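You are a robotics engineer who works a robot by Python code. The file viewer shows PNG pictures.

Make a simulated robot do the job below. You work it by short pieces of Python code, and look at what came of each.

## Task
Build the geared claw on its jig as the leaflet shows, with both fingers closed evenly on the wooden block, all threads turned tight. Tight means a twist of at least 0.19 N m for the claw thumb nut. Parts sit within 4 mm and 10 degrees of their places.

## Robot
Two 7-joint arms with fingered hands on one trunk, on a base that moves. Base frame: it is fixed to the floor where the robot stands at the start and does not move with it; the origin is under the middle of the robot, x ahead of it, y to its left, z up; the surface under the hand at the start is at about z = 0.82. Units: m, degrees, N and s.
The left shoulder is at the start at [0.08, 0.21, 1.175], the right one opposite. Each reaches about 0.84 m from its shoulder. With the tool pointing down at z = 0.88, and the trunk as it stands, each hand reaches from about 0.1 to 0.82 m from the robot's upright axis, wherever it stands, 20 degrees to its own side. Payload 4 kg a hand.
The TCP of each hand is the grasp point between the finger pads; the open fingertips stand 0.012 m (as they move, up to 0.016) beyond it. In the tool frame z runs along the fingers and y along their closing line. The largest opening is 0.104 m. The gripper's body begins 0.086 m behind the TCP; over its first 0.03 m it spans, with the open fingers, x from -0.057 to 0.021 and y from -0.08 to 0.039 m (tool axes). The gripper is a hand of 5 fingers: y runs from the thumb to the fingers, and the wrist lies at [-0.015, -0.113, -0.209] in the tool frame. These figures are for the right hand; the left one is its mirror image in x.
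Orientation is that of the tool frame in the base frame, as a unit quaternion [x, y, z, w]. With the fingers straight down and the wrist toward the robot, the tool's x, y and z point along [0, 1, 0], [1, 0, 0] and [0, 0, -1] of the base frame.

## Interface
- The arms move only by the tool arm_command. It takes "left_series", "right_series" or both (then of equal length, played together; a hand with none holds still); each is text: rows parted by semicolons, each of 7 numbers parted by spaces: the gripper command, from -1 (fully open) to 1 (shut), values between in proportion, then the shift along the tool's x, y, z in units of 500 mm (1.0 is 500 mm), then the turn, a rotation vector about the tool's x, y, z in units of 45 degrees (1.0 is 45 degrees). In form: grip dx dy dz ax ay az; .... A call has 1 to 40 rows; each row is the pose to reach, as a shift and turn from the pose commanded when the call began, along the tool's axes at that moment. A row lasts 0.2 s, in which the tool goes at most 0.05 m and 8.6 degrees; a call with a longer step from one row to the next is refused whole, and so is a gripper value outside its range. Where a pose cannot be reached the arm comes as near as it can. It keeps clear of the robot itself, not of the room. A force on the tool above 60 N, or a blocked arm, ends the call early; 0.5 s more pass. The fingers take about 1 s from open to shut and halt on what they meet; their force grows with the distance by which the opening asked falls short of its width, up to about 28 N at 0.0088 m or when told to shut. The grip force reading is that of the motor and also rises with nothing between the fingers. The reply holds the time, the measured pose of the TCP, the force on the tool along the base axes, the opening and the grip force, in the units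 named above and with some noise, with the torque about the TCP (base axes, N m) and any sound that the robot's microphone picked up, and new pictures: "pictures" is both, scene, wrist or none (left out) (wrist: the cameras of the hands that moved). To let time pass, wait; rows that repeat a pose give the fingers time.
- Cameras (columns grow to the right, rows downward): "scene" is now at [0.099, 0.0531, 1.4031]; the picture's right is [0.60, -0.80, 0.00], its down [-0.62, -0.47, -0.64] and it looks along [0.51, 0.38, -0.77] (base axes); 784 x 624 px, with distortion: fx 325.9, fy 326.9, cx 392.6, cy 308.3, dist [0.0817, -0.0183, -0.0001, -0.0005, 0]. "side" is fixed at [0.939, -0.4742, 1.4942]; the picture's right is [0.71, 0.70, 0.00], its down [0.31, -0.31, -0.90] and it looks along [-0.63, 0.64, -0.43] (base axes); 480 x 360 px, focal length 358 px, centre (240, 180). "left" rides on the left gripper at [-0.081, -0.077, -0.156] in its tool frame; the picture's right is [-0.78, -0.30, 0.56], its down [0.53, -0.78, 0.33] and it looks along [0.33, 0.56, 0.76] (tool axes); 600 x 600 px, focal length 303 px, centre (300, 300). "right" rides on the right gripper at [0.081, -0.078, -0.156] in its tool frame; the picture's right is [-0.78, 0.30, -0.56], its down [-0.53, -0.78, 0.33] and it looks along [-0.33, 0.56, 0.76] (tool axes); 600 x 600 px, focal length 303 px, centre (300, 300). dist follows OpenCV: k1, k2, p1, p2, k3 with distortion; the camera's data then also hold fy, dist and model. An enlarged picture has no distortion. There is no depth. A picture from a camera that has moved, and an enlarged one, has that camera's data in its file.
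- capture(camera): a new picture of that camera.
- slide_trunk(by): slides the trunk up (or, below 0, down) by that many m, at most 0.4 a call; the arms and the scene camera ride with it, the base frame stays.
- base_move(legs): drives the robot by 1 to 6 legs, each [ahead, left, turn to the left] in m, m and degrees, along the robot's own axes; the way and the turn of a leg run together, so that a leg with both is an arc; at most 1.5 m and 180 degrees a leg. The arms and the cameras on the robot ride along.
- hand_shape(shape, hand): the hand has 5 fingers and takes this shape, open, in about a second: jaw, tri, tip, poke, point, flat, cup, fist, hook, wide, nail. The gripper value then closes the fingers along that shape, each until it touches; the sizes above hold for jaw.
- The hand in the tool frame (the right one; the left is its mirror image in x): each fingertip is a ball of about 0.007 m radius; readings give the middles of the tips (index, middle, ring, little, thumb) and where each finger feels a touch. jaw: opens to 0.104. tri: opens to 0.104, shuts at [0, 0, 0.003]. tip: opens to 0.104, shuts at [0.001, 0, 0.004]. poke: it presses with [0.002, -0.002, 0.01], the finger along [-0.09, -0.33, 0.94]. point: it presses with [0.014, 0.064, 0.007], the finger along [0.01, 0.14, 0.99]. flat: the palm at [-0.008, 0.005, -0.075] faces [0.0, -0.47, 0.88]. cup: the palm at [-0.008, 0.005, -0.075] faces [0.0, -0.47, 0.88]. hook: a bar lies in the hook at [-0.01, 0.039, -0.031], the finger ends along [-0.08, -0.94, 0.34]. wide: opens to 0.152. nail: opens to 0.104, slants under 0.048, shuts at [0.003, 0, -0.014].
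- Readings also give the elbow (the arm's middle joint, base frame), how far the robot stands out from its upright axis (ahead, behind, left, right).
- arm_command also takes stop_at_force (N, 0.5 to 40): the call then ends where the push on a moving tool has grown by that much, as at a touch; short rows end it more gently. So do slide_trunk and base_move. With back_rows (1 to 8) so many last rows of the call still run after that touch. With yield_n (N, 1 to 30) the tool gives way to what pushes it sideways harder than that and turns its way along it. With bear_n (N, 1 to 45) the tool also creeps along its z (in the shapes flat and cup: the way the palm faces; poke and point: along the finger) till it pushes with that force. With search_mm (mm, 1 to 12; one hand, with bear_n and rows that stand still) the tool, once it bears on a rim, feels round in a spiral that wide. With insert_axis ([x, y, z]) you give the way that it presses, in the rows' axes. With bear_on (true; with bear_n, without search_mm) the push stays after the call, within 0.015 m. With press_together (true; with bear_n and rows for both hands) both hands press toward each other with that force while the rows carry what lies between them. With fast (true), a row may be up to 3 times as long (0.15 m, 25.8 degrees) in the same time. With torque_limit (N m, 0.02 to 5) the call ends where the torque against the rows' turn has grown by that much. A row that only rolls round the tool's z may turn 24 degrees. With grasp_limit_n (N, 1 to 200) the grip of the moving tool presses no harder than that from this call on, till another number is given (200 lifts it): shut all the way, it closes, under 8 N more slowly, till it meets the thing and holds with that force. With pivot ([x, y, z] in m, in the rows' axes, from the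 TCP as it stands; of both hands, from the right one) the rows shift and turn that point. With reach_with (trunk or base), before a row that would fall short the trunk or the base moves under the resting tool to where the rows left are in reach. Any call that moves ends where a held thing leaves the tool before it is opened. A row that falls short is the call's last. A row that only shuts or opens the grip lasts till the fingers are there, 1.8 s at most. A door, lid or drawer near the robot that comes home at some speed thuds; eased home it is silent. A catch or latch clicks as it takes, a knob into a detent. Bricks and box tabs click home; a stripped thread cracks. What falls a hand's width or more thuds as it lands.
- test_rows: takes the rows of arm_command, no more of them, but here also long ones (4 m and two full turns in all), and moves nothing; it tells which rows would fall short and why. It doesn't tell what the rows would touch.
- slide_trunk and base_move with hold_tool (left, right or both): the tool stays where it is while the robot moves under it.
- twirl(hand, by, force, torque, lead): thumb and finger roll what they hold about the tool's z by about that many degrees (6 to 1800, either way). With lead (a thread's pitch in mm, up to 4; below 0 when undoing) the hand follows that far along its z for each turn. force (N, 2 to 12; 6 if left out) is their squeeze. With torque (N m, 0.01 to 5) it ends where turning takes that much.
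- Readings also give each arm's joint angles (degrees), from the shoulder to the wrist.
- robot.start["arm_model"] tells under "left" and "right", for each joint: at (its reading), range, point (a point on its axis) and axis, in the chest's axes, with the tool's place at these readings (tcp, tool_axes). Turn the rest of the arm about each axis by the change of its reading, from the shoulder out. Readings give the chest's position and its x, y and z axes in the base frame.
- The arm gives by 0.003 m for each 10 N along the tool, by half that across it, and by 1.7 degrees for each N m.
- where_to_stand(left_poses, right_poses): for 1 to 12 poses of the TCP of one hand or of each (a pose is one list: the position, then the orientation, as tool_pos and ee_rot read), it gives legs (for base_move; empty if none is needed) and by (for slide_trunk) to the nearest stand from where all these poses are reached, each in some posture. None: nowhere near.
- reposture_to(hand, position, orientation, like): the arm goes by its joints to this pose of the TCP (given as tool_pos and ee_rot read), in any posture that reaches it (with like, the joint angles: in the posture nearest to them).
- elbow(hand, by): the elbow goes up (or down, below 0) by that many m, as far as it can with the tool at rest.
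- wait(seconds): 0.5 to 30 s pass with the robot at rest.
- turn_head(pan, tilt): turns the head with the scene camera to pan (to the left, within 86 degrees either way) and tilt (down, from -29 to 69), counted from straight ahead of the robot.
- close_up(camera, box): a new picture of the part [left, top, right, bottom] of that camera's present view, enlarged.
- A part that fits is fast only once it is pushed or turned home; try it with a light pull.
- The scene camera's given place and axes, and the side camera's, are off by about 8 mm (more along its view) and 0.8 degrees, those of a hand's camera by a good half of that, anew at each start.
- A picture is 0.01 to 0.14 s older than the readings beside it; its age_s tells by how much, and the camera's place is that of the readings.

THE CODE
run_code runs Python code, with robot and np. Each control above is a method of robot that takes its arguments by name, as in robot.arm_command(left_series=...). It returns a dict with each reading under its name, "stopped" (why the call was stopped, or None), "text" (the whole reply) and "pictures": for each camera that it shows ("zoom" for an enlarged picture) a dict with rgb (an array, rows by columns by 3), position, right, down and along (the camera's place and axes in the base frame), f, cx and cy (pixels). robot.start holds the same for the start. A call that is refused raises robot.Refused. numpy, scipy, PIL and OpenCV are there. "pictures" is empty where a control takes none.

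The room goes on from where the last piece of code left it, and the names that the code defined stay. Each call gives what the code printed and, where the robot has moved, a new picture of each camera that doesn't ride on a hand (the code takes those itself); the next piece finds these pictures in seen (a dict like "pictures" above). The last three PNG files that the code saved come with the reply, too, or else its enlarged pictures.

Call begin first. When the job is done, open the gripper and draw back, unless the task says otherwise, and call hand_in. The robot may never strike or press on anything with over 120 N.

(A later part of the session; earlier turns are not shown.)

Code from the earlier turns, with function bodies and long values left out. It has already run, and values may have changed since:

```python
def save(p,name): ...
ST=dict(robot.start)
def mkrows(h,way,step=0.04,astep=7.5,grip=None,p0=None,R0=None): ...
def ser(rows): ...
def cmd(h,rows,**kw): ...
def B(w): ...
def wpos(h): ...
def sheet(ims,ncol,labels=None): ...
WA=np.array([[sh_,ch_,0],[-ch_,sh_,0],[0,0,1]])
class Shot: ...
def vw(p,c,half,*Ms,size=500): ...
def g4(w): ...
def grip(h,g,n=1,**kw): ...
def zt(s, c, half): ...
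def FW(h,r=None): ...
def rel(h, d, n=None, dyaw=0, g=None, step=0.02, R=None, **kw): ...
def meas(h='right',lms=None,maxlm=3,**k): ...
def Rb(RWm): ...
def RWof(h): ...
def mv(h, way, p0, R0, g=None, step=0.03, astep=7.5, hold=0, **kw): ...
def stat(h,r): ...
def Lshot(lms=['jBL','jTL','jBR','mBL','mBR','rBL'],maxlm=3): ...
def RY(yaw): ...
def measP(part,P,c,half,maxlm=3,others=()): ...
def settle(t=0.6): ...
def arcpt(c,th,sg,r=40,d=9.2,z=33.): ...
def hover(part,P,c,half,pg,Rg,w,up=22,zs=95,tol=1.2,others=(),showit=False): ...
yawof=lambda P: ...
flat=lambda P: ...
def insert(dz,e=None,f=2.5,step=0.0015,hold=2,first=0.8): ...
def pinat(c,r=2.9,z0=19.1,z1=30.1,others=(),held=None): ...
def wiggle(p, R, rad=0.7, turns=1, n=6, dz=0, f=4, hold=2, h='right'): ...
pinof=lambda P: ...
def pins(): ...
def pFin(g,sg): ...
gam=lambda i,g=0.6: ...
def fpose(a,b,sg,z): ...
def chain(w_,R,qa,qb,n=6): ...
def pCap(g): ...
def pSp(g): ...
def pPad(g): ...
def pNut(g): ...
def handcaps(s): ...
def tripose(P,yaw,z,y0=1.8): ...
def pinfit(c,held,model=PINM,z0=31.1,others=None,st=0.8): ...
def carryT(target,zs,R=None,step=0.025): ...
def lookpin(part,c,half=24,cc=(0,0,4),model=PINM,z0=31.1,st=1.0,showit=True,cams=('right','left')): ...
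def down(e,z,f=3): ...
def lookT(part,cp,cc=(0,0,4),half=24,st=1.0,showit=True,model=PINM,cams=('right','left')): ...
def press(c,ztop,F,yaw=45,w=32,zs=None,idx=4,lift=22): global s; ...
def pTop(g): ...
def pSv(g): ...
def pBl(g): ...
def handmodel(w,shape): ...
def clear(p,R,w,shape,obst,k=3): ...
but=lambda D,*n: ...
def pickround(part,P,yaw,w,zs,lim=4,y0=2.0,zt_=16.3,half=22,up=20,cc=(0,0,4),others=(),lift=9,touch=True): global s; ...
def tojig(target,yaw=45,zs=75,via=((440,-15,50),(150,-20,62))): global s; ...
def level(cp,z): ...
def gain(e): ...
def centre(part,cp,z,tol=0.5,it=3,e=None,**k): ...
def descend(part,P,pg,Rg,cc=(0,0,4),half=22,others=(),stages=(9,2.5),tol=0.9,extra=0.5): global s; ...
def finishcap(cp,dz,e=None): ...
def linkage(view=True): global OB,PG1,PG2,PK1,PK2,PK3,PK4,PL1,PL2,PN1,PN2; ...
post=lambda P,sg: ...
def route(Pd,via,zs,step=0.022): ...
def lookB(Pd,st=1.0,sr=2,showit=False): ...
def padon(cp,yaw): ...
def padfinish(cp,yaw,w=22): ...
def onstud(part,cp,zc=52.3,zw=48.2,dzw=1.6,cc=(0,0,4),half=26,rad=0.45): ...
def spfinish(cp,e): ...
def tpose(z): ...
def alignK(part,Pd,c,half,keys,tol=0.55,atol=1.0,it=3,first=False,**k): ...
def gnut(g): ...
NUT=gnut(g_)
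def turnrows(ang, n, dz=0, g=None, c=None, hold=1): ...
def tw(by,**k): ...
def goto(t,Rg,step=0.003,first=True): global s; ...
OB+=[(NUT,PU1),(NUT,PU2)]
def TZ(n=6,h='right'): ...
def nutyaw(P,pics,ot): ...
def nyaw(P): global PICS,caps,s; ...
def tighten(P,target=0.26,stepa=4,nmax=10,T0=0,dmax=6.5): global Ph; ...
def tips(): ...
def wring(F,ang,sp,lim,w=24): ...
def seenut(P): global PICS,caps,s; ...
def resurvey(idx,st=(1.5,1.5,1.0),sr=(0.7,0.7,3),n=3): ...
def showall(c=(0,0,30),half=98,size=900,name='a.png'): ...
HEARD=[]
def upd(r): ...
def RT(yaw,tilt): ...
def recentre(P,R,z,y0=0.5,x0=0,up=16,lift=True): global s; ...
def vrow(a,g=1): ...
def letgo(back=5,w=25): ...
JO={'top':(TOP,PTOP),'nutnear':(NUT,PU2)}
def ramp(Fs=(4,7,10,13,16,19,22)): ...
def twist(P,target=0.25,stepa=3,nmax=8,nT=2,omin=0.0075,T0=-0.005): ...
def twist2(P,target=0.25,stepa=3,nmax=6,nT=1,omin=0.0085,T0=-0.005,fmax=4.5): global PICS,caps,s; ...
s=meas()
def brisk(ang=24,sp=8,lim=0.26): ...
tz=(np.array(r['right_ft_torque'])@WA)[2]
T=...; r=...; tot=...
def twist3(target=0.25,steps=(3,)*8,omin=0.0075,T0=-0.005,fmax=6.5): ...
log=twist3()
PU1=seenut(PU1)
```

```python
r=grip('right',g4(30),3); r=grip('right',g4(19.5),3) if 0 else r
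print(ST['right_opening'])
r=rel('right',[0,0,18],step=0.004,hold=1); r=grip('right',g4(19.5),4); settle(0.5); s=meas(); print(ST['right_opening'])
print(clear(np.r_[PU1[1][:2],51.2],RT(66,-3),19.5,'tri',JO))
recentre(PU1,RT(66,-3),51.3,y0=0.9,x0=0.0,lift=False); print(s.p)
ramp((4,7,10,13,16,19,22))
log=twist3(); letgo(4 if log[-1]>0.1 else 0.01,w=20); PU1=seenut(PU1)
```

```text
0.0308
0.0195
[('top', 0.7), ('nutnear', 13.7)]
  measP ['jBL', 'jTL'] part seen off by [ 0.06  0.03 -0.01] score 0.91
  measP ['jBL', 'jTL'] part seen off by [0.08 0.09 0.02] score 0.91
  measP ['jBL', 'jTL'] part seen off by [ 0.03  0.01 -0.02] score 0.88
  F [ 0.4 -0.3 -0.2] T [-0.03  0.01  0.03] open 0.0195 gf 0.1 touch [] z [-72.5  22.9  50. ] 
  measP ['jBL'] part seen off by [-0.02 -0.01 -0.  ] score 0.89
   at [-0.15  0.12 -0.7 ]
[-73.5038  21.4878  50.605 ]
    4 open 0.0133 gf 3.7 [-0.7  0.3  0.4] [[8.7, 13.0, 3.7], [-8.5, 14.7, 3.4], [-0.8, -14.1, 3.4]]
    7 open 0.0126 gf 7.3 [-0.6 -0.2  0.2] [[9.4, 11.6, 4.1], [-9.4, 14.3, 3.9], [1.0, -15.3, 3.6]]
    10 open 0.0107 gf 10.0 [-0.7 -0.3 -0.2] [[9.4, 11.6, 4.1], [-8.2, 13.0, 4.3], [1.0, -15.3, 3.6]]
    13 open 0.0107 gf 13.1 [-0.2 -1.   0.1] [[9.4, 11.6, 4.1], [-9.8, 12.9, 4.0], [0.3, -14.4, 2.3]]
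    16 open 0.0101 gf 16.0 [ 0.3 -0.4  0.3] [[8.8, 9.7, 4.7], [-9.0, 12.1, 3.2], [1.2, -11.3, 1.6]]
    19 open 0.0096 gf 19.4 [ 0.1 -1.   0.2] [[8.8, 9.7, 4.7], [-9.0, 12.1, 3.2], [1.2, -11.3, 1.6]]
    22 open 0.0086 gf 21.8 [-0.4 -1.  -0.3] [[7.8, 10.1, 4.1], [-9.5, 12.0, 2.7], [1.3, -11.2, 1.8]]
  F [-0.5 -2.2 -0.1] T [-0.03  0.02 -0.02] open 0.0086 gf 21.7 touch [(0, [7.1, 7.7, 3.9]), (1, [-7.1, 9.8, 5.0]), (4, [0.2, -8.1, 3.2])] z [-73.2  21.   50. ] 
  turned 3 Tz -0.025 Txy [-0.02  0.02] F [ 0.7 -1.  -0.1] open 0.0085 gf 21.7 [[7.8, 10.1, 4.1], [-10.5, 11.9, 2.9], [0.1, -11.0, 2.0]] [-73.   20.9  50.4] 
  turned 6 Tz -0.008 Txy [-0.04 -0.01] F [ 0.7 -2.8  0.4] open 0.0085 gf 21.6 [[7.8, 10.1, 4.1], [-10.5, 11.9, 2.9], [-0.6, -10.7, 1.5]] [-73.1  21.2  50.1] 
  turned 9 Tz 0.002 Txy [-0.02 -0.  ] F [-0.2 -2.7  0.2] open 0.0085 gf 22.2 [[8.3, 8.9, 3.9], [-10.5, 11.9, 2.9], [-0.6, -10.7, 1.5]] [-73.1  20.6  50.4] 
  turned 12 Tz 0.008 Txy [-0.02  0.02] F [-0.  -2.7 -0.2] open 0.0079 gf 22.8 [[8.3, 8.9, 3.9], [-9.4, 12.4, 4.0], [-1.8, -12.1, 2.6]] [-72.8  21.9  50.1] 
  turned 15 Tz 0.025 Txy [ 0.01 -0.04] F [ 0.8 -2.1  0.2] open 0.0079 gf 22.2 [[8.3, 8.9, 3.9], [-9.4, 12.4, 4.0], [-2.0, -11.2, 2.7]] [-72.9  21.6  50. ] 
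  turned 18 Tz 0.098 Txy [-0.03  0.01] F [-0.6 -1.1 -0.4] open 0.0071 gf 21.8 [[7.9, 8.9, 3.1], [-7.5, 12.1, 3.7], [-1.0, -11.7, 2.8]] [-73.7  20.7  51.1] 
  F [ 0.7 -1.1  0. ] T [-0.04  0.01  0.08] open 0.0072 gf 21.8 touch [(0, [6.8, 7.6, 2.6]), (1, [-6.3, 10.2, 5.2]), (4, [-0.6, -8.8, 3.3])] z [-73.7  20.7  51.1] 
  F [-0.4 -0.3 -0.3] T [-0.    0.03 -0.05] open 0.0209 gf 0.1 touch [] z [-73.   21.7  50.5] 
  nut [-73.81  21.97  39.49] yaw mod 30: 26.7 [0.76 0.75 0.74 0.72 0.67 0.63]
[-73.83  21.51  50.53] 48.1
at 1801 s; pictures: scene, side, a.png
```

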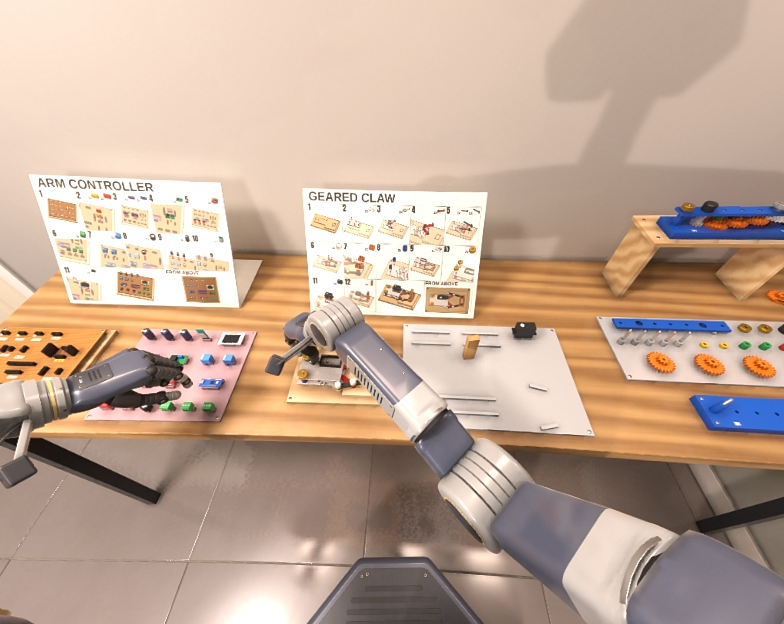

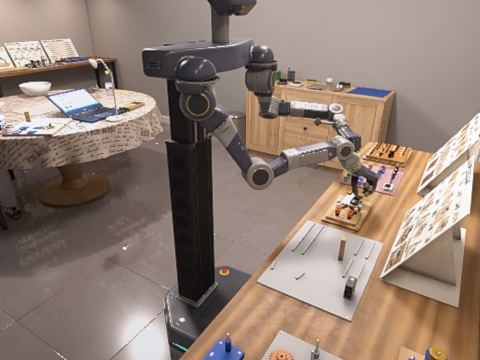

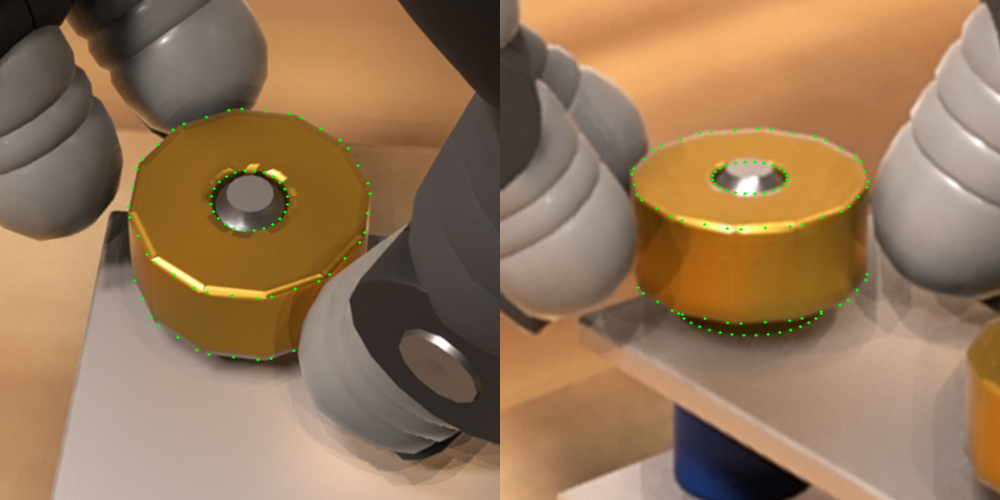

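```python
def setz(z,P,tol=0.25):
    global s
    for i in range(4):
        s=measP(NUT,P,(0,0,4),24,others=OB[:16]); d=z-s.p[2]
        if abs(d)<tol: break
        r=rel('right',[0,0,d],n=1,hold=2); settle(0.5)
    print('   tcp',s.p.round(2),'nut in tool',(s.Rt.T@(P[1]+[0,0,7]-s.p)).round(2))
recentre(PU1,RT(60,-1.5),51.6,y0=0.9,x0=0.0,lift=True); setz(51.6,PU1)
ramp((4,7,10,13,16,19,22))
log=twist3(steps=(6,3,3,3,3,3,3,3),omin=0.0088); letgo(4 if log[-1]>0.1 else 0.01,w=20); PU1=seenut(PU1)
```

```text
measP ['jBL'] part seen off by [0.17 0.2  0.1 ] score 0.91
  measP ['jBL'] part seen off by [-0.06 -0.22 -0.27] score 0.86
  measP ['jBL'] part seen off by [0.3  0.15 0.03] score 0.89
  F [-0.1  0.4 -0.1] T [-0.04 -0.02 -0.02] open 0.0209 gf 0.1 touch [] z [-71.8  22.5  52. ] 
  measP ['jBL'] part seen off by [ 0.14  0.09 -0.  ] score 0.89
   at [0.63 0.03 0.45]
  measP ['jBL'] part seen off by [0.14 0.09 0.  ] score 0.89
  measP ['jBL'] part seen off by [0.15 0.11 0.03] score 0.87
  measP ['jBL'] part seen off by [-0.12 -0.23 -0.27] score 0.83
  measP ['jBL'] part seen off by [-0.12 -0.25 -0.28] score 0.83
   tcp [-73.5   22.04  50.54] nut in tool [0.2  0.1  4.05]
    4 open 0.0144 gf 3.3 [-0.6  0.5  0.2] [[7.7, 14.4, 3.5], [-8.4, 14.7, 4.1], [0.1, -14.6, 3.1]]
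    7 open 0.0144 gf 4.9 [-0.5  0.3  0.5] [[8.8, 14.8, 3.6], [-9.3, 15.3, 3.7], [-0.2, -13.6, 3.0]]
    10 open 0.0143 gf 7.3 [-0.5 -0.3 -0.1] [[8.8, 14.8, 3.6], [-9.2, 13.3, 3.6], [-0.2, -13.6, 3.0]]
    13 open 0.0126 gf 9.1 [-0.5  0.2  0.4] [[9.3, 13.4, 4.2], [-9.2, 13.3, 3.6], [-0.2, -13.6, 3.0]]
    16 open 0.0133 gf 11.6 [ 0.2 -0.2  0.3] [[9.3, 13.4, 4.2], [-9.2, 13.3, 3.6], [0.5, -14.0, 2.7]]
    19 open 0.0134 gf 12.8 [-0.1 -0.1  0.1] [[9.3, 13.4, 4.2], [-9.1, 12.3, 3.1], [1.1, -13.3, 3.1]]
    22 open 0.0127 gf 15.7 [-0.2 -0.6  0.1] [[9.3, 13.4, 4.2], [-8.8, 13.8, 3.6], [1.1, -13.3, 3.1]]
  F [-0.3 -0.7  0.5] T [-0.01  0.01 -0.04] open 0.0126 gf 14.9 touch [(0, [6.0, 9.9, 3.2]), (1, [-5.5, 10.0, 4.5]), (4, [-0.8, -8.6, 2.6])] z [-71.9  21.9  53. ] 
  turned 6 Tz 0.002 Txy [0.02 0.01] F [-1.2 -1.5  0.2] open 0.0124 gf 15.4 [[9.3, 13.4, 4.2], [-8.8, 13.8, 3.6], [-0.5, -13.4, 3.4]] [-71.7  21.8  53.5] 
  turned 9 Tz -0.002 Txy [ 0.02 -0.02] F [-0.2 -0.4  0.1] open 0.0126 gf 15.4 [[8.2, 11.7, 3.4], [-7.8, 13.9, 3.9], [-1.2, -12.9, 2.3]] [-71.6  21.7  53.5] 
  turned 12 Tz 0.025 Txy [-0.01  0.06] F [ 0.3 -1.1  5.2] open 0.0104 gf 21.8 [[8.4, 8.6, 2.0], [-8.5, 10.8, 3.0], [0.9, -7.5, 0.9]] [-72.9  22.1  55.8] 
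  turned 15 Tz 0.028 Txy [0.04 0.08] F [-1.5  0.1  5.2] open 0.0104 gf 22.0 [[8.4, 8.6, 2.0], [-8.5, 10.8, 3.0], [-0.3, -6.1, 0.4]] [-73.2  21.7  55.7] 
  turned 18 Tz 0.082 Txy [0.02 0.03] F [-0.5 -1.7  4.6] open 0.0103 gf 23.0 [[8.4, 8.6, 2.0], [-8.5, 10.8, 3.0], [-1.5, -6.2, 0.1]] [-73.3  23.1  57.2] 
  turned 21 Tz 0.095 Txy [-0.01  0.03] F [-0.7 -2.1  4.8] open 0.0105 gf 22.0 [[8.3, 9.5, 1.7], [-8.5, 10.8, 3.0], [-1.6, -6.8, 0.2]] [-73.4  23.2  57.2] 
  turned 24 Tz 0.118 Txy [-0.02 -0.01] F [-0.7 -2.8  6. ] open 0.0105 gf 21.9 [[7.7, 8.2, 1.7], [-9.4, 12.9, 2.8], [-1.5, -6.8, -0.5]] [-73.6  23.   57.3] 
  F [-0.7 -2.2  4.9] T [-0.03  0.04 -0.01] open 0.0105 gf 21.9 touch [(0, [5.8, 7.5, 9.6]), (1, [-5.5, 8.7, 10.8]), (4, [-2.3, -9.2, 9.0])] z [-73.3  23.3  57.3] 
  F [0.  0.1 1. ] T [-0.   -0.01  0.01] open 0.0198 gf 0.2 touch [] z [-72.8  22.8  57.8] 
  nut [-73.76  22.04  39.45] yaw mod 30: 27.8 [0.78 0.78 0.75 0.75 0.64 0.62]
[-73.26  22.57  56.6 ] 40.4
at 1831 s; pictures: scene, side, a.png
```

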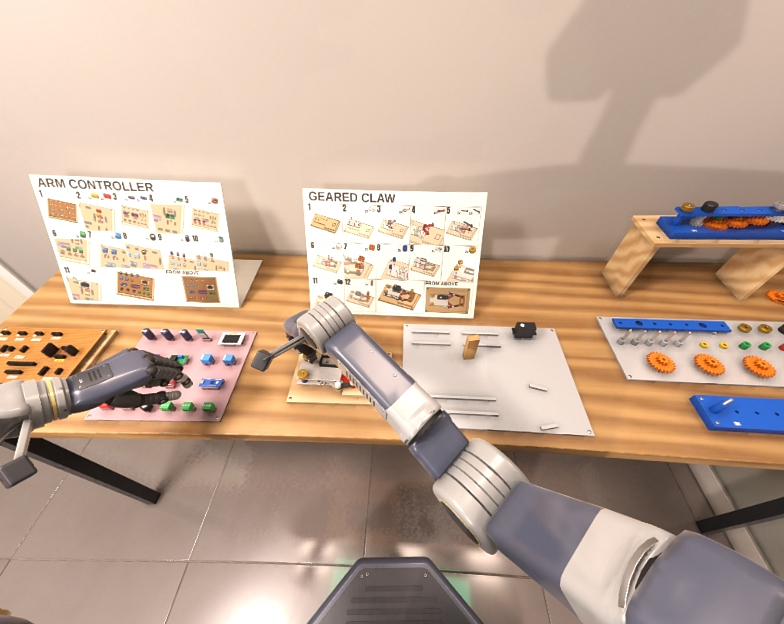

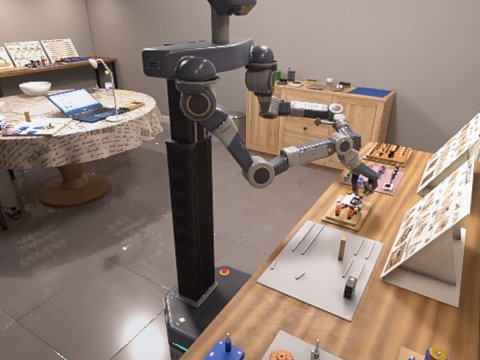

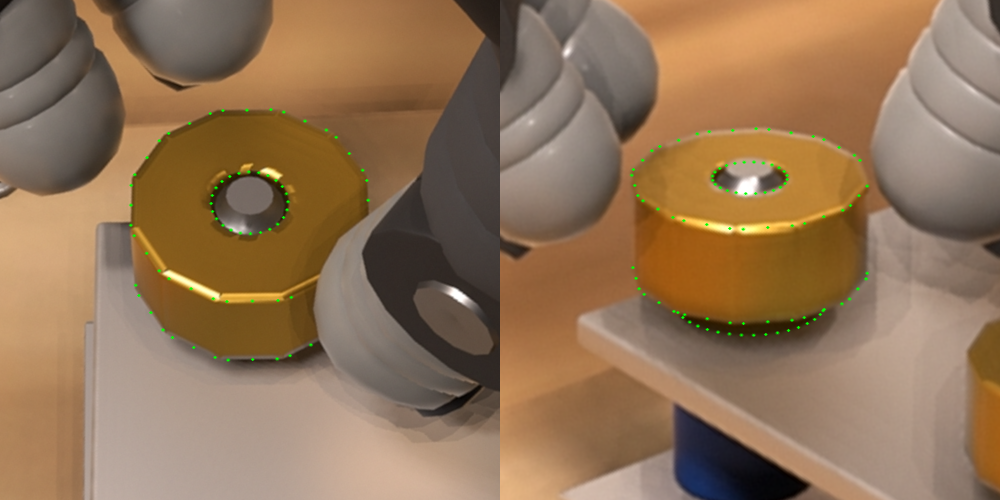

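```python
r=rel('right',[0,0,36],step=0.006,hold=1); settle(0.5); s=meas(); OB[16]=(NUT,PU1)
c=np.r_[PU1[1][:2],49.3]
for yaw in (-50,-60,-75,-90):
    rows=mkrows('right',[(B(c+[0,0,40]),Rb(RY(0))),(B(c+[0,0,40]),Rb(RT(yaw,-3))),(B(c),Rb(RT(yaw,-3)))],0.03,7.5)
    print('R',yaw,clear(c,RT(yaw,-3),12,'tri',JO),clear(c,RT(yaw,-3),20,'tri',JO),robot.test_rows(right_series=ser(rows))['text'].split('\n')[0][:330])
print(wpos('left'),RWof('left').round(2))
```

```text
R -50 [('top', -1.0), ('nutnear', 12.5)] [('top', -0.3), ('nutnear', 11.8)] right hand would fall short: row 13, 14, 15 (row 13: joint 4 at its end (1 is at the shoulder); short by 0.002 m and 8.0 degrees; no clear posture reaches the last pose from here; it does with the base 0.071 m ahead and 0.071 to the left; it does with the tool turned by [30.0, 4.0, 1.0] degrees about the base axes; with reach_wi
R -60 [('top', -0.3), ('nutnear', 17.3)] [('top', -1.4), ('nutnear', 17.2)] right hand would fall short: row 13, 14, 15, 16, 17 (row 13: joint 4 at its end (1 is at the shoulder); short by 0.001 m and 5.0 degrees; no clear posture reaches the last pose from here; it does with the base 0.071 m ahead and 0.071 to the left; it does with the tool turned by [30.0, -1.0, 1.0] degrees about the base axes; with
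R -75 [('top', 0.3), ('nutnear', 15.9)] [('top', -1.6), ('nutnear', 19.8)] right hand would fall short: row 13, 14, 15, 16, 17, 18, 19 (row 13: joint 4 at its end (1 is at the shoulder); short by 0.001 m and 6.0 degrees; no clear posture reaches the last pose from here; it does with the base 0.071 m ahead and 0.071 to the left and the trunk moved by -0.15; with reach_with the robot looks for a place fr
R -90 [('top', 0.3), ('nutnear', 12.5)] [('top', -0.3), ('nutnear', 16.0)] right hand would fall short: row 13, 14, 15, 16, 17, 18, 19, 20, 21 (row 13: joint 4 at its end (1 is at the shoulder); short by 0.001 m and 7.0 degrees; no clear posture reaches the last pose from here; it does with the base 0.141 m ahead and 0.141 to the left; with reach_with the robot looks for a place from which the rows are
[-262.9531  -89.605   103.8   ] [[-0.71  0.64  0.3 ]
 [ 0.7   0.64  0.3 ]
 [-0.    0.42 -0.91]]
at 1833 s; pictures: scene, side, 6141_zoom.png, 6142_zoom.png, 6143_zoom.png
```

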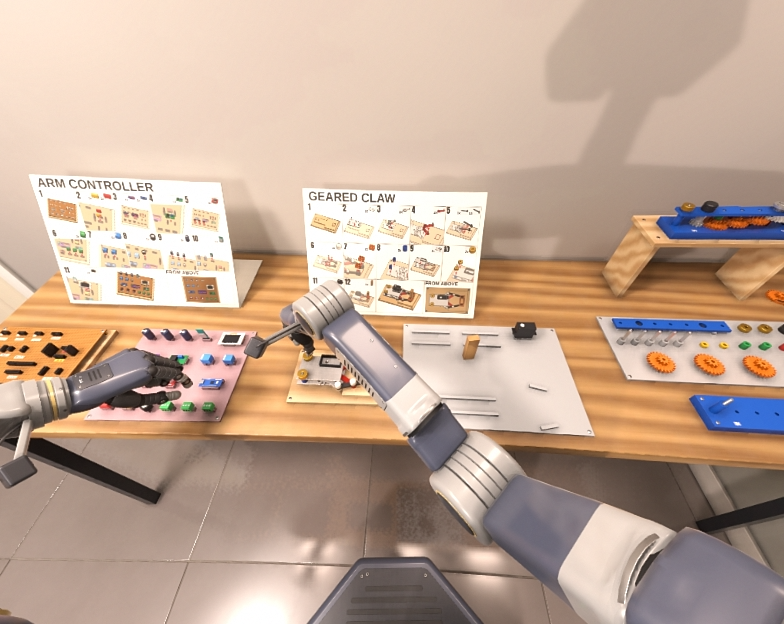

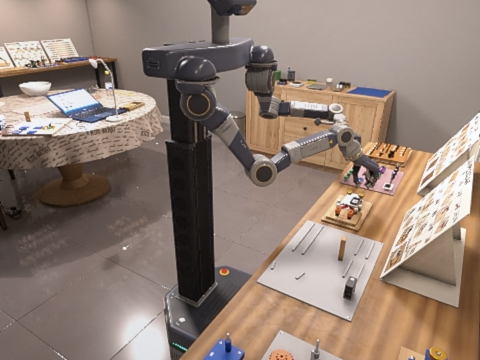

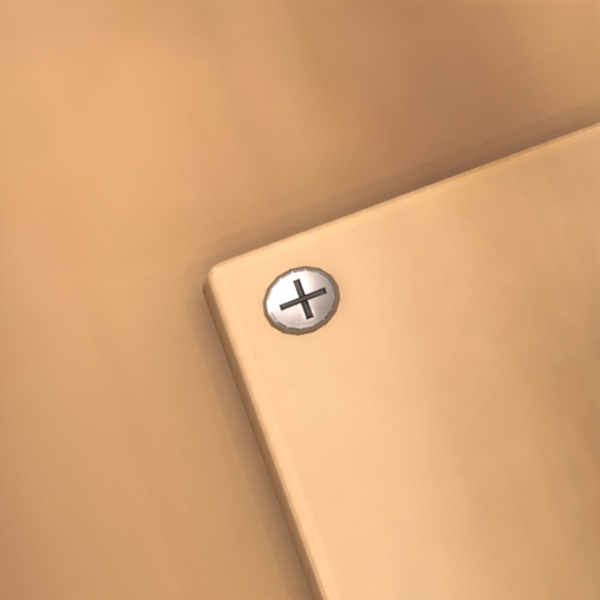

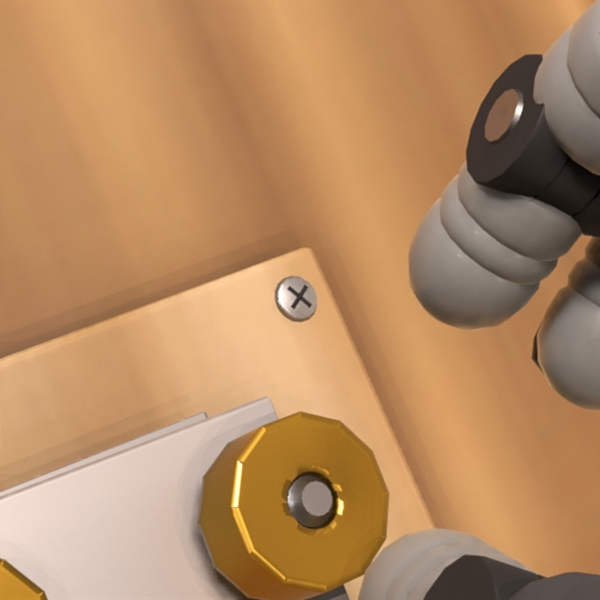

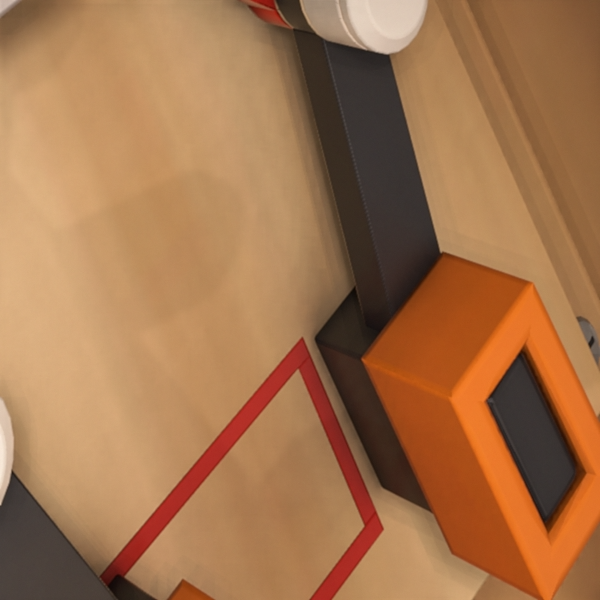

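```python
r=mv('right',[(np.r_[PU1[1][:2],72],RY(62))],s.p,s.Rt,step=0.008,hold=1); settle(0.5); s=meas()
recentre(PU1,RT(62,-1.5),50.7,y0=0.9,x0=0.0,lift=False); print(s.p)
if s.p[2]>51.3: r=rel('right',[0,0,-0.5],n=1,hold=2); settle(0.5); s=meas(); print(s.p)
ramp((4,8,12,16,19,22,25))
r=brisk(32,4,0.23); T,F=TZ(3); print(T,F,tips(),wpos('right'))
letgo(4 if T[2]>0.1 else 0.01,w=20); PU1=seenut(PU1)
```

```text
measP ['jBL', 'jTL'] part seen off by [ 0.09  0.01 -0.03] score 0.90
  measP ['jBL'] part seen off by [-0.09 -0.11 -0.18] score 0.88
  measP ['jBL'] part seen off by [ 0.05 -0.05 -0.11] score 0.89
  F [ 0.3 -0.   0.3] T [ 0.02 -0.03  0.  ] open 0.0198 gf 0.1 touch [] z [-73.6  22.9  51.3] 
  measP ['jBL', 'jTL'] part seen off by [0.04 0.08 0.05] score 0.90
   at [-1.06  0.03  0.78]
[-73.9513  21.606   51.4751]
[-73.9086  21.6849  51.5272]
    4 open 0.0111 gf 2.8 [-0.1 -0.4  0.4] [[9.0, 12.5, 4.7], [-7.9, 13.4, 4.2], [0.9, -15.6, 4.2]]
    8 open 0.0128 gf 8.5 [-0.7 -2.5  0.1] [[9.8, 11.8, 3.7], [-8.5, 14.7, 5.0], [1.3, -15.2, 3.1]]
    12 open 0.0128 gf 12.5 [-0.8 -2.1 -0.4] [[8.2, 12.3, 4.0], [-9.0, 13.5, 4.3], [1.5, -14.9, 2.7]]
    16 open 0.0124 gf 16.0 [-0.7 -2.5  0.1] [[8.2, 12.3, 4.0], [-9.7, 13.0, 4.5], [1.5, -14.9, 2.7]]
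    19 open 0.0117 gf 18.8 [-0.8 -3.1 -0. ] [[8.5, 12.2, 4.0], [-10.8, 11.5, 3.9], [1.5, -14.9, 2.7]]
    22 open 0.0111 gf 22.0 [-0.2 -2.4 -0. ] [[8.5, 12.2, 4.0], [-10.8, 11.5, 3.9], [0.8, -13.0, 2.8]]
    25 open 0.0104 gf 24.6 [-0.2 -2.6 -0.3] [[7.7, 11.9, 4.2], [-10.8, 11.5, 3.9], [-0.4, -13.6, 3.3]]
  F [-0.7 -2.8 -0.1] T [-0.01  0.   -0.03] open 0.0104 gf 25.1 touch [(0, [6.6, 8.8, 4.4]), (1, [-5.8, 9.9, 3.8]), (4, [0.3, -9.2, 3.2])] z [-73.2  22.2  51.1] 
   before Tz -0.045 [-0.6 -2.6 -0.1] [[7.7, 11.9, 4.2], [-10.8, 11.5, 3.9], [-0.4, -13.6, 3.3]]
  F [-2.2 -3.2 -0.4] T [0.02 0.07 0.14] open 0.009 gf 24.8 touch [(0, [6.0, 7.3, 2.7]), (1, [-10.5, 9.0, 3.8]), (4, [-4.9, -7.2, 2.0])] z [-74.7  22.1  50.8] 
   tips [[9.7, 9.2, 3.5], [-12.3, 12.9, 4.1], [-7.2, -12.2, 1.9]] yaw 30.2
[ 0.073  -0.0244  0.1033] [ 5.1669 -2.7505  0.1667] [[13.1, 12.9, 4.3], [-10.0, 9.5, 3.5], [-2.9, -8.9, 1.5]] [-69.299   22.0255  52.2   ]
  F [ 5.9 -3.1 -0.5] T [0.06 0.05 0.07] open 0.0075 gf 24.7 touch [(0, [9.9, 12.3, 4.4]), (1, [-6.8, 8.2, 6.2]), (4, [-0.9, -3.1, 1.6])] z [-69.   23.6  50.6] 
  F [1.1 0.  0.1] T [ 0.01 -0.02  0.04] open 0.0204 gf 0.0 touch [] z [-71.5  23.5  51.6] 
  nut [-74.82  21.76  39.56] yaw mod 30: 28.6 [0.79 0.78 0.77 0.71 0.68 0.62]
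[-72.56  21.52  51.59] 33.9
at 1855 s; pictures: scene, side, a.png
```

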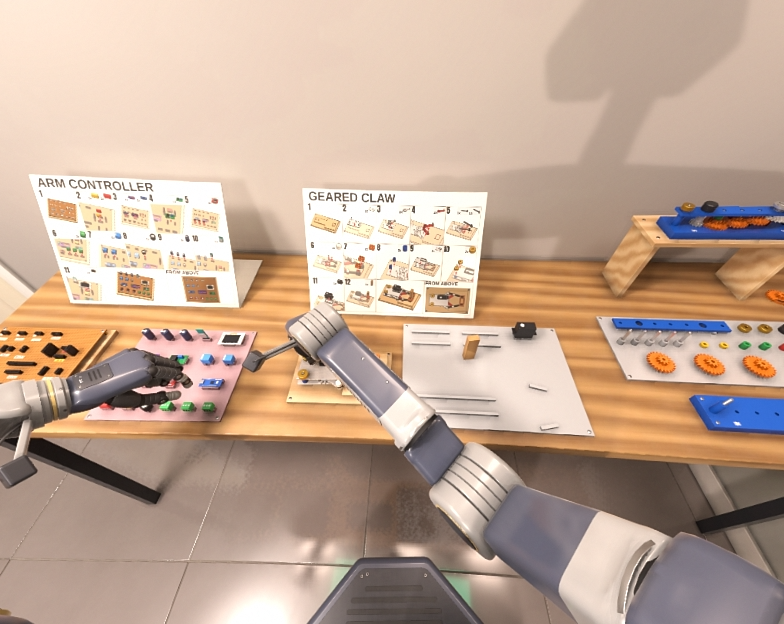

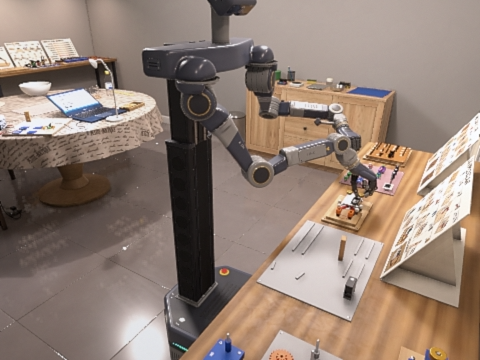

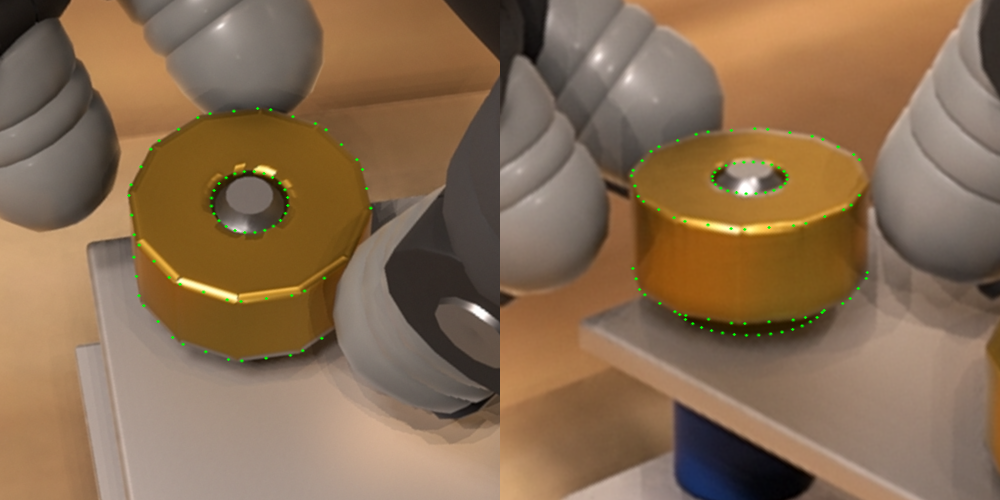

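```python
recentre(PU1,RT(62,-2.5),50.6,y0=0.9,x0=0.0,lift=True); print(s.p)
if s.p[2]>51.0: r=rel('right',[0,0,-0.7],n=1,hold=2); r=settle(0.5); stat('right',r); s=meas(); print(s.p)
def ramp(Fs=(4,7,10,13,16,19,22),omin=0.007):
    for F in Fs:
        r=grip('right',1,2,grasp_limit_n=F); print('   ',F,'open',ST['right_opening'],'gf',ST['right_grasp_force'],FW('right',r).round(1),tips())
        if ST['right_opening']<omin: break
    r=settle(0.5); stat('right',r)
ramp((4,8,12,16,19,22,25))
log=twist3(target=0.235,steps=(4,4,4,4,3,3,3,3,3,3),omin=0.006,fmax=7); letgo(4 if log[-1]>0.1 else 0.01,w=20); PU1=seenut(PU1)
```

```text
measP ['jBL', 'jTL'] part seen off by [ 0.07 -0.02 -0.04] score 0.88
  measP ['jBL', 'jTL'] part seen off by [ 0.06 -0.03 -0.05] score 0.88
  measP ['jBL', 'jTL'] part seen off by [ 0.04 -0.04 -0.05] score 0.87
  F [-0.   0.2 -0.5] T [-0.02 -0.03  0.01] open 0.019 gf 0.1 touch [] z [-73.9  23.   50.2] 
  measP ['jBL', 'jTL'] part seen off by [ 0.06  0.01 -0.01] score 0.86
   at [0.12 0.2  0.3 ]
[-73.7734  21.4586  50.9012]
    4 open 0.0128 gf 3.7 [-0.4 -0.   0.4] [[9.2, 13.1, 5.0], [-9.4, 14.9, 4.4], [-0.2, -14.0, 3.0]]
    8 open 0.0111 gf 8.0 [ 0.  -0.  -0.4] [[9.6, 12.3, 4.1], [-9.5, 14.6, 4.3], [-0.2, -14.0, 3.0]]
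    12 open 0.0103 gf 12.3 [ 0.1 -0.2  0.4] [[9.8, 11.8, 4.0], [-9.5, 14.6, 4.3], [-0.2, -14.0, 3.0]]
    16 open 0.0107 gf 15.9 [ 0.1 -0.2 -0.2] [[9.8, 11.8, 4.0], [-9.1, 13.3, 3.5], [0.3, -13.1, 3.3]]
    19 open 0.0104 gf 16.6 [ 0.7 -0.5 -0.1] [[9.8, 11.8, 4.0], [-9.1, 13.3, 3.5], [0.3, -13.1, 3.3]]
    22 open 0.0103 gf 21.8 [ 0.9 -0.6 -0.2] [[7.3, 11.7, 3.2], [-9.1, 13.3, 3.5], [0.3, -13.1, 3.3]]
    25 open 0.0099 gf 25.1 [ 1.  -0.5 -0.2] [[9.0, 12.4, 4.5], [-8.0, 13.3, 3.8], [1.1, -13.2, 3.0]]
  F [ 2.1 -0.3 -0.2] T [ 0.02 -0.05 -0.1 ] open 0.0095 gf 24.9 touch [(0, [7.3, 9.1, 4.0]), (1, [-4.4, 8.9, 3.9]), (4, [-0.4, -8.6, 3.0])] z [-74.   23.1  49.8] 
  turned 4 Tz -0.032 Txy [-0.02 -0.01] F [ 1.9 -0.7 -0.4] open 0.0092 gf 25.1 [[10.8, 11.0, 3.3], [-9.7, 12.3, 4.5], [-0.3, -12.6, 3.1]] [-73.   22.2  51.1] 
  turned 8 Tz -0.018 Txy [ 0.01 -0.02] F [ 1.7 -0.5  0. ] open 0.0093 gf 24.8 [[9.7, 11.0, 3.7], [-9.5, 13.5, 4.3], [-0.8, -12.6, 2.6]] [-73.2  21.8  51.3] 
  turned 12 Tz 0.048 Txy [ 0.01 -0.02] F [ 2.5 -0.9  0. ] open 0.0086 gf 24.7 [[9.6, 10.8, 4.1], [-9.5, 13.5, 4.3], [-0.8, -12.6, 2.6]] [-73.   22.2  51.4] 
  turned 16 Tz 0.058 Txy [ 0.02 -0.04] F [ 3.4 -1.  -0.2] open 0.0084 gf 25.5 [[10.0, 10.2, 4.5], [-9.5, 12.3, 4.2], [-0.6, -11.4, 2.7]] [-73.   21.9  51.2] 
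  turned 19 Tz 0.138 Txy [-0.02 -0.01] F [ 2.7 -2.  -0.6] open 0.0091 gf 25.1 [[8.3, 10.4, 4.3], [-9.5, 12.3, 4.2], [0.9, -13.0, 3.5]] [-74.1  20.6  49.3] 
  turned 22 Tz 0.202 Txy [ 0.01 -0.03] F [ 0.9 -2.9 -0.4] open 0.009 gf 24.4 [[7.4, 11.7, 4.5], [-9.5, 12.3, 4.2], [-0.5, -13.4, 2.7]] [-74.6  20.2  49.3] 
  turned 25 Tz 0.182 Txy [-0.02  0.  ] F [-0.6 -2.6  0.2] open 0.0095 gf 25.3 [[7.4, 11.7, 4.5], [-9.5, 12.3, 4.2], [-1.0, -12.5, 2.5]] [-73.6  19.6  49.6] 
  turned 28 Tz 0.188 Txy [-0.01  0.  ] F [-0.6 -4.5  0. ] open 0.0096 gf 25.1 [[7.4, 11.7, 4.5], [-10.5, 13.6, 4.2], [-1.2, -13.4, 2.0]] [-73.9  19.4  49.6] 
  turned 31 Tz 0.178 Txy [0.02 0.03] F [ 0.5 -2.3 -0.2] open 0.0091 gf 24.7 [[9.1, 9.7, 2.8], [-10.5, 13.6, 4.2], [-1.9, -11.6, 2.7]] [-73.2  19.5  49.6] 
  turned 34 Tz 0.192 Txy [-0.01 -0.02] F [ 2.2 -2.9 -0.6] open 0.0088 gf 24.8 [[11.7, 8.3, 3.4], [-9.5, 13.0, 3.4], [-0.8, -12.9, 2.7]] [-72.5  20.7  49.1] 
  F [-0.6  1.2  1.7] T [-0.07  0.02  0.  ] open 0.0046 gf 24.7 touch [(0, [4.0, -2.1, 0.2]), (1, [-6.0, -5.4, 3.5])] z [-78.7  26.1  55.1] stopped in row 1 (right hand): the held thing left the tool; the commanded pose is now the measured one
  F [-0.5  0.2  0.5] T [-0.05 -0.02 -0.01] open 0.0181 gf 0.1 touch [(4, [-0.2, -11.9, 3.8])] z [-76.5  24.8  54.3] 
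  nut [-74.33  22.18  39.61] yaw mod 30: 25.5 [0.75 0.75 0.74 0.72 0.67 0.63]
[-76.01  23.64  53.8 ] 31.9
at 1888 s; pictures: scene, side, a.png
```

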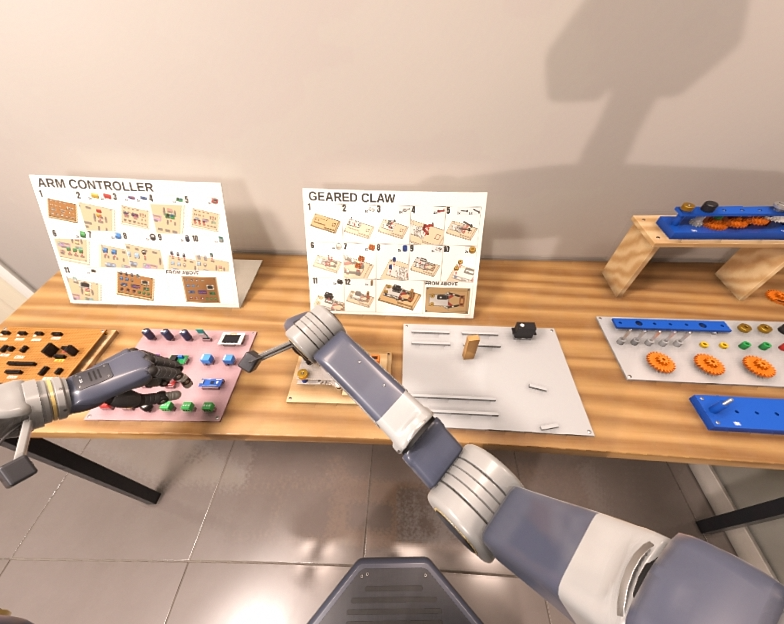

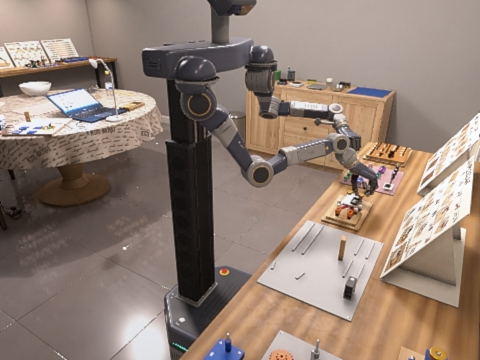

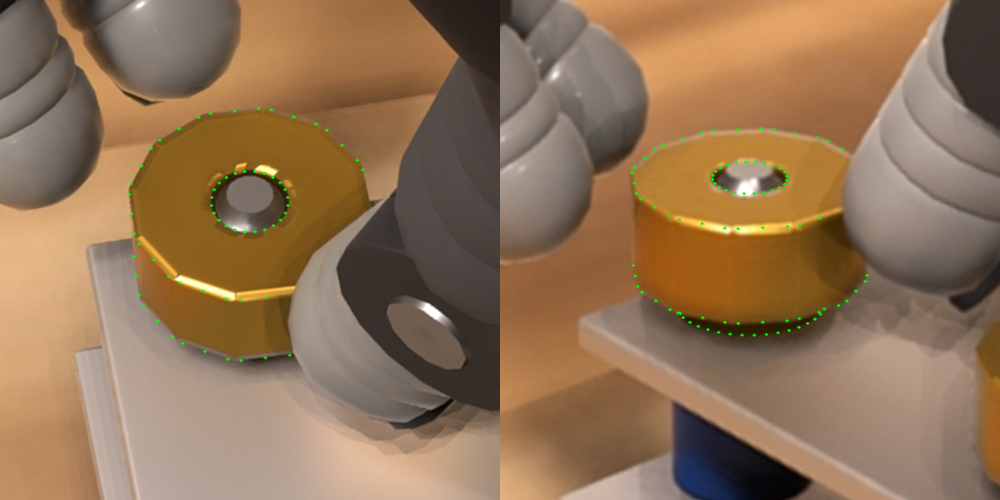

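```python
def twist4(target=0.235,steps=(4,4,4,3,3,3,3,3,3),T0=-0.005,fmax=6):
    tot=0; log=[]
    for a in steps:
        r=cmd('right',[vrow(a)]); tot+=a; t1=(np.array(r['right_ft_torque'])@WA)[2]
        T,F=TZ(2); tz=(T[2]*2+t1)/3-T0; log.append(tz); tp=tips()
        print('  turned',tot,'Tz %.3f'%tz,'Txy',T[:2].round(2),'F',F.round(1),'open',ST['right_opening'],'gf',ST['right_grasp_force'],tp,wpos('right').round(1),r['stopped'] or '')
        flat_=len(log)>2 and max(log)>0.15 and tz<log[-3]+0.015
        if tz>=target or np.linalg.norm(F)>fmax or F[2]>2.5 or ST['right_opening']<0.0065 or flat_ or (max(log)>0.1 and tz<max(log)-0.04) or abs(tp[2][0])>5: break
    return log
def ease(w=20):
    r=grip('right',g4(w),4); stat('right',r)
r=rel('right',[0,0,18],step=0.004,hold=1); r=grip('right',g4(30),3); r=grip('right',g4(20),4); settle(0.5); s=meas()
PU1=seenut(PU1)
recentre(PU1,RT(56,-2.5),50.5,y0=0.9,x0=0.0,lift=False); print(s.p)
if s.p[2]>51.1: r=rel('right',[0,0,-0.7],n=1,hold=2); r=settle(0.5); stat('right',r); s=meas(); print(s.p)
ramp((4,8,12,16,20,24,28))
log=twist4(); ease(); PU1=seenut(PU1)
```

```text
nut [-74.28  22.19  39.51] yaw mod 30: 26.8 [0.79 0.79 0.77 0.75 0.64 0.62]
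[-76.09  23.13  71.8 ] 31.9
  measP ['jBL'] part seen off by [ 0.13  0.03 -0.03] score 0.88
  measP ['jBL'] part seen off by [-0.02 -0.21 -0.25] score 0.85
  measP ['jBL'] part seen off by [-0.07  0.15  0.12] score 0.88
  F [-0.1  0.4 -0.2] T [0.   0.   0.01] open 0.018 gf 0.0 touch [] z [-73.3  22.2  49. ] 
  measP ['jBL'] part seen off by [0.11 0.26 0.2 ] score 0.89
   at [-0.67 -0.49  0.43]
[-74.0719  21.1129  50.934 ]
    4 open 0.0116 gf 3.4 [-0.7  0.1  0.6] [[8.8, 11.3, 3.6], [-9.5, 15.1, 4.0], [-0.2, -14.3, 2.7]]
    8 open 0.0135 gf 5.9 [-0.5 -0.3  0.4] [[8.8, 11.3, 3.6], [-8.1, 13.6, 3.7], [-0.2, -14.3, 2.7]]
    12 open 0.0121 gf 8.6 [-0.1 -0.2  0.1] [[8.8, 11.3, 3.6], [-8.8, 13.2, 4.6], [1.1, -13.6, 3.2]]
    16 open 0.0118 gf 12.2 [-0.2 -1.2  0.2] [[9.8, 11.5, 4.2], [-8.8, 13.2, 4.6], [1.1, -13.6, 3.2]]
    20 open 0.0107 gf 20.0 [-0.1 -0.9  0.1] [[9.8, 11.5, 4.2], [-9.2, 12.8, 3.8], [0.9, -12.8, 3.1]]
    24 open 0.0106 gf 23.6 [ 0.1 -2.1 -0.1] [[9.6, 11.5, 4.3], [-9.0, 13.4, 3.6], [0.9, -12.8, 3.1]]
    28 open 0.009 gf 27.7 [ 0.1 -3.   0. ] [[9.9, 11.2, 4.0], [-12.2, 10.0, 2.8], [-0.4, -12.8, 1.5]]
  F [ 0.6 -3.   0.1] T [-0.02  0.04 -0.04] open 0.0088 gf 28.2 touch [(0, [7.1, 8.2, 3.1]), (1, [-8.2, 8.4, 3.1]), (4, [0.3, -8.3, 3.0])] z [-74.1  21.8  50.3] 
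  turned 4 Tz 0.012 Txy [-0.03  0.03] F [ 1.8 -2.6  0.4] open 0.0062 gf 27.9 [[10.5, 4.1, 2.3], [-4.5, 13.5, 4.7], [0.9, -6.6, 1.0]] [-74.1  20.5  50.6] 
  F [-1.6 -0.1  3.2] T [-0.07 -0.03  0.03] open 0.0197 gf 0.1 touch [(1, [-13.1, 15.2, 11.1])] z [-73.4  24.6  56.3] 
  nut [-74.2   22.37  39.46] yaw mod 30: 5.2 [0.13 0.12 0.12 0.12 0.12 0.11]
[-72.97  23.61  56.04] 51.6
at 1912 s; pictures: scene, side, a.png
```

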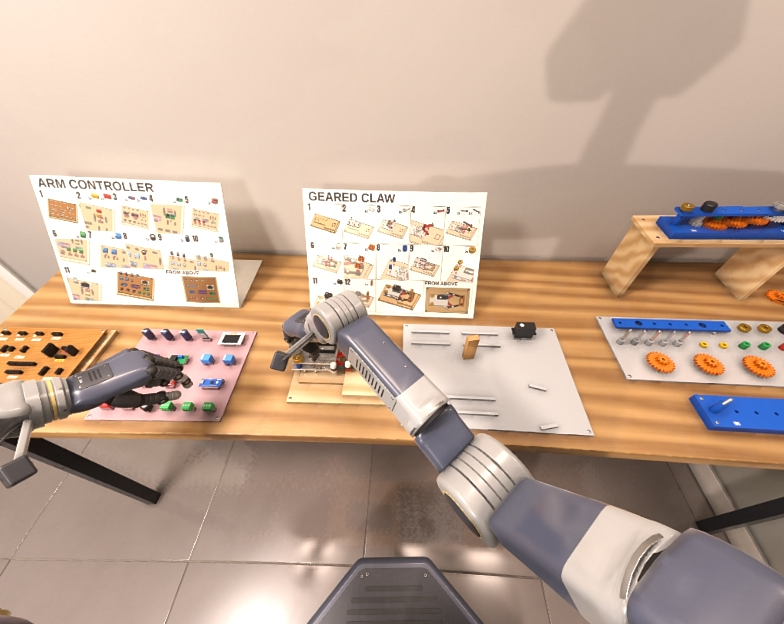

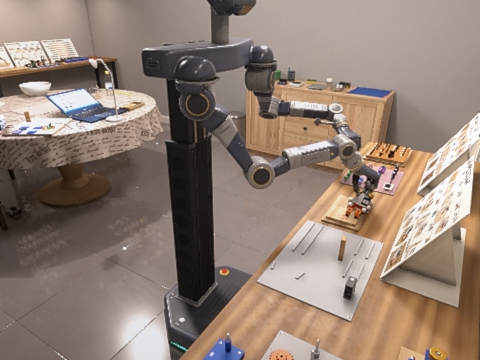

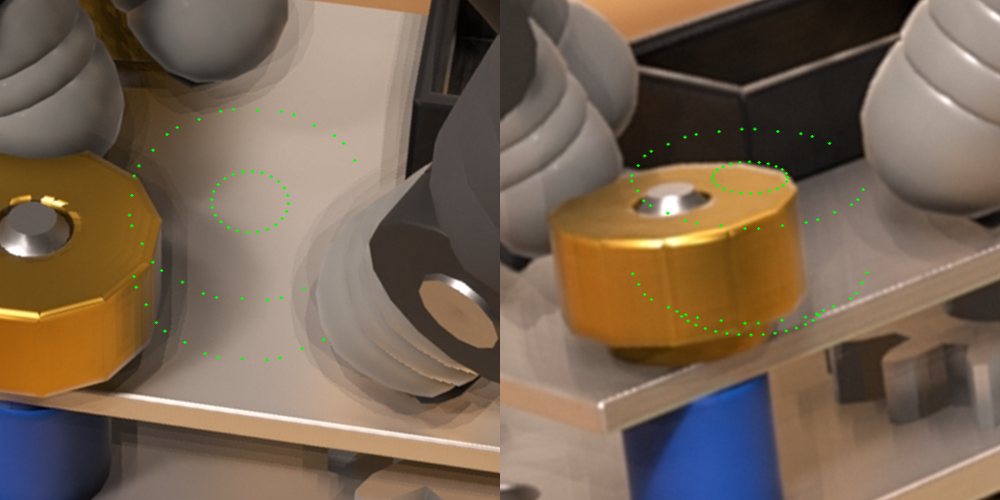

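```python
s=meas(); L=Lshot(); S=Shot('scene',maxlm=3,verbose=False,near=[0,0,30]); caps=handcaps(s)
PICS=[zt(s,[-10,20,30],100),zt(L,[-10,20,30],100)]
save(sheet([vw(p_,[-10,20,30],98,size=900) for p_ in PICS[:2]],2),'a.png')
z=robot.close_up(camera='side',box=[315,175,395,240])['pictures']['zoom']; save(z,'b.png'); print(HEARD)
```

```text
[]
at 1914 s; pictures: a.png, b.png
```

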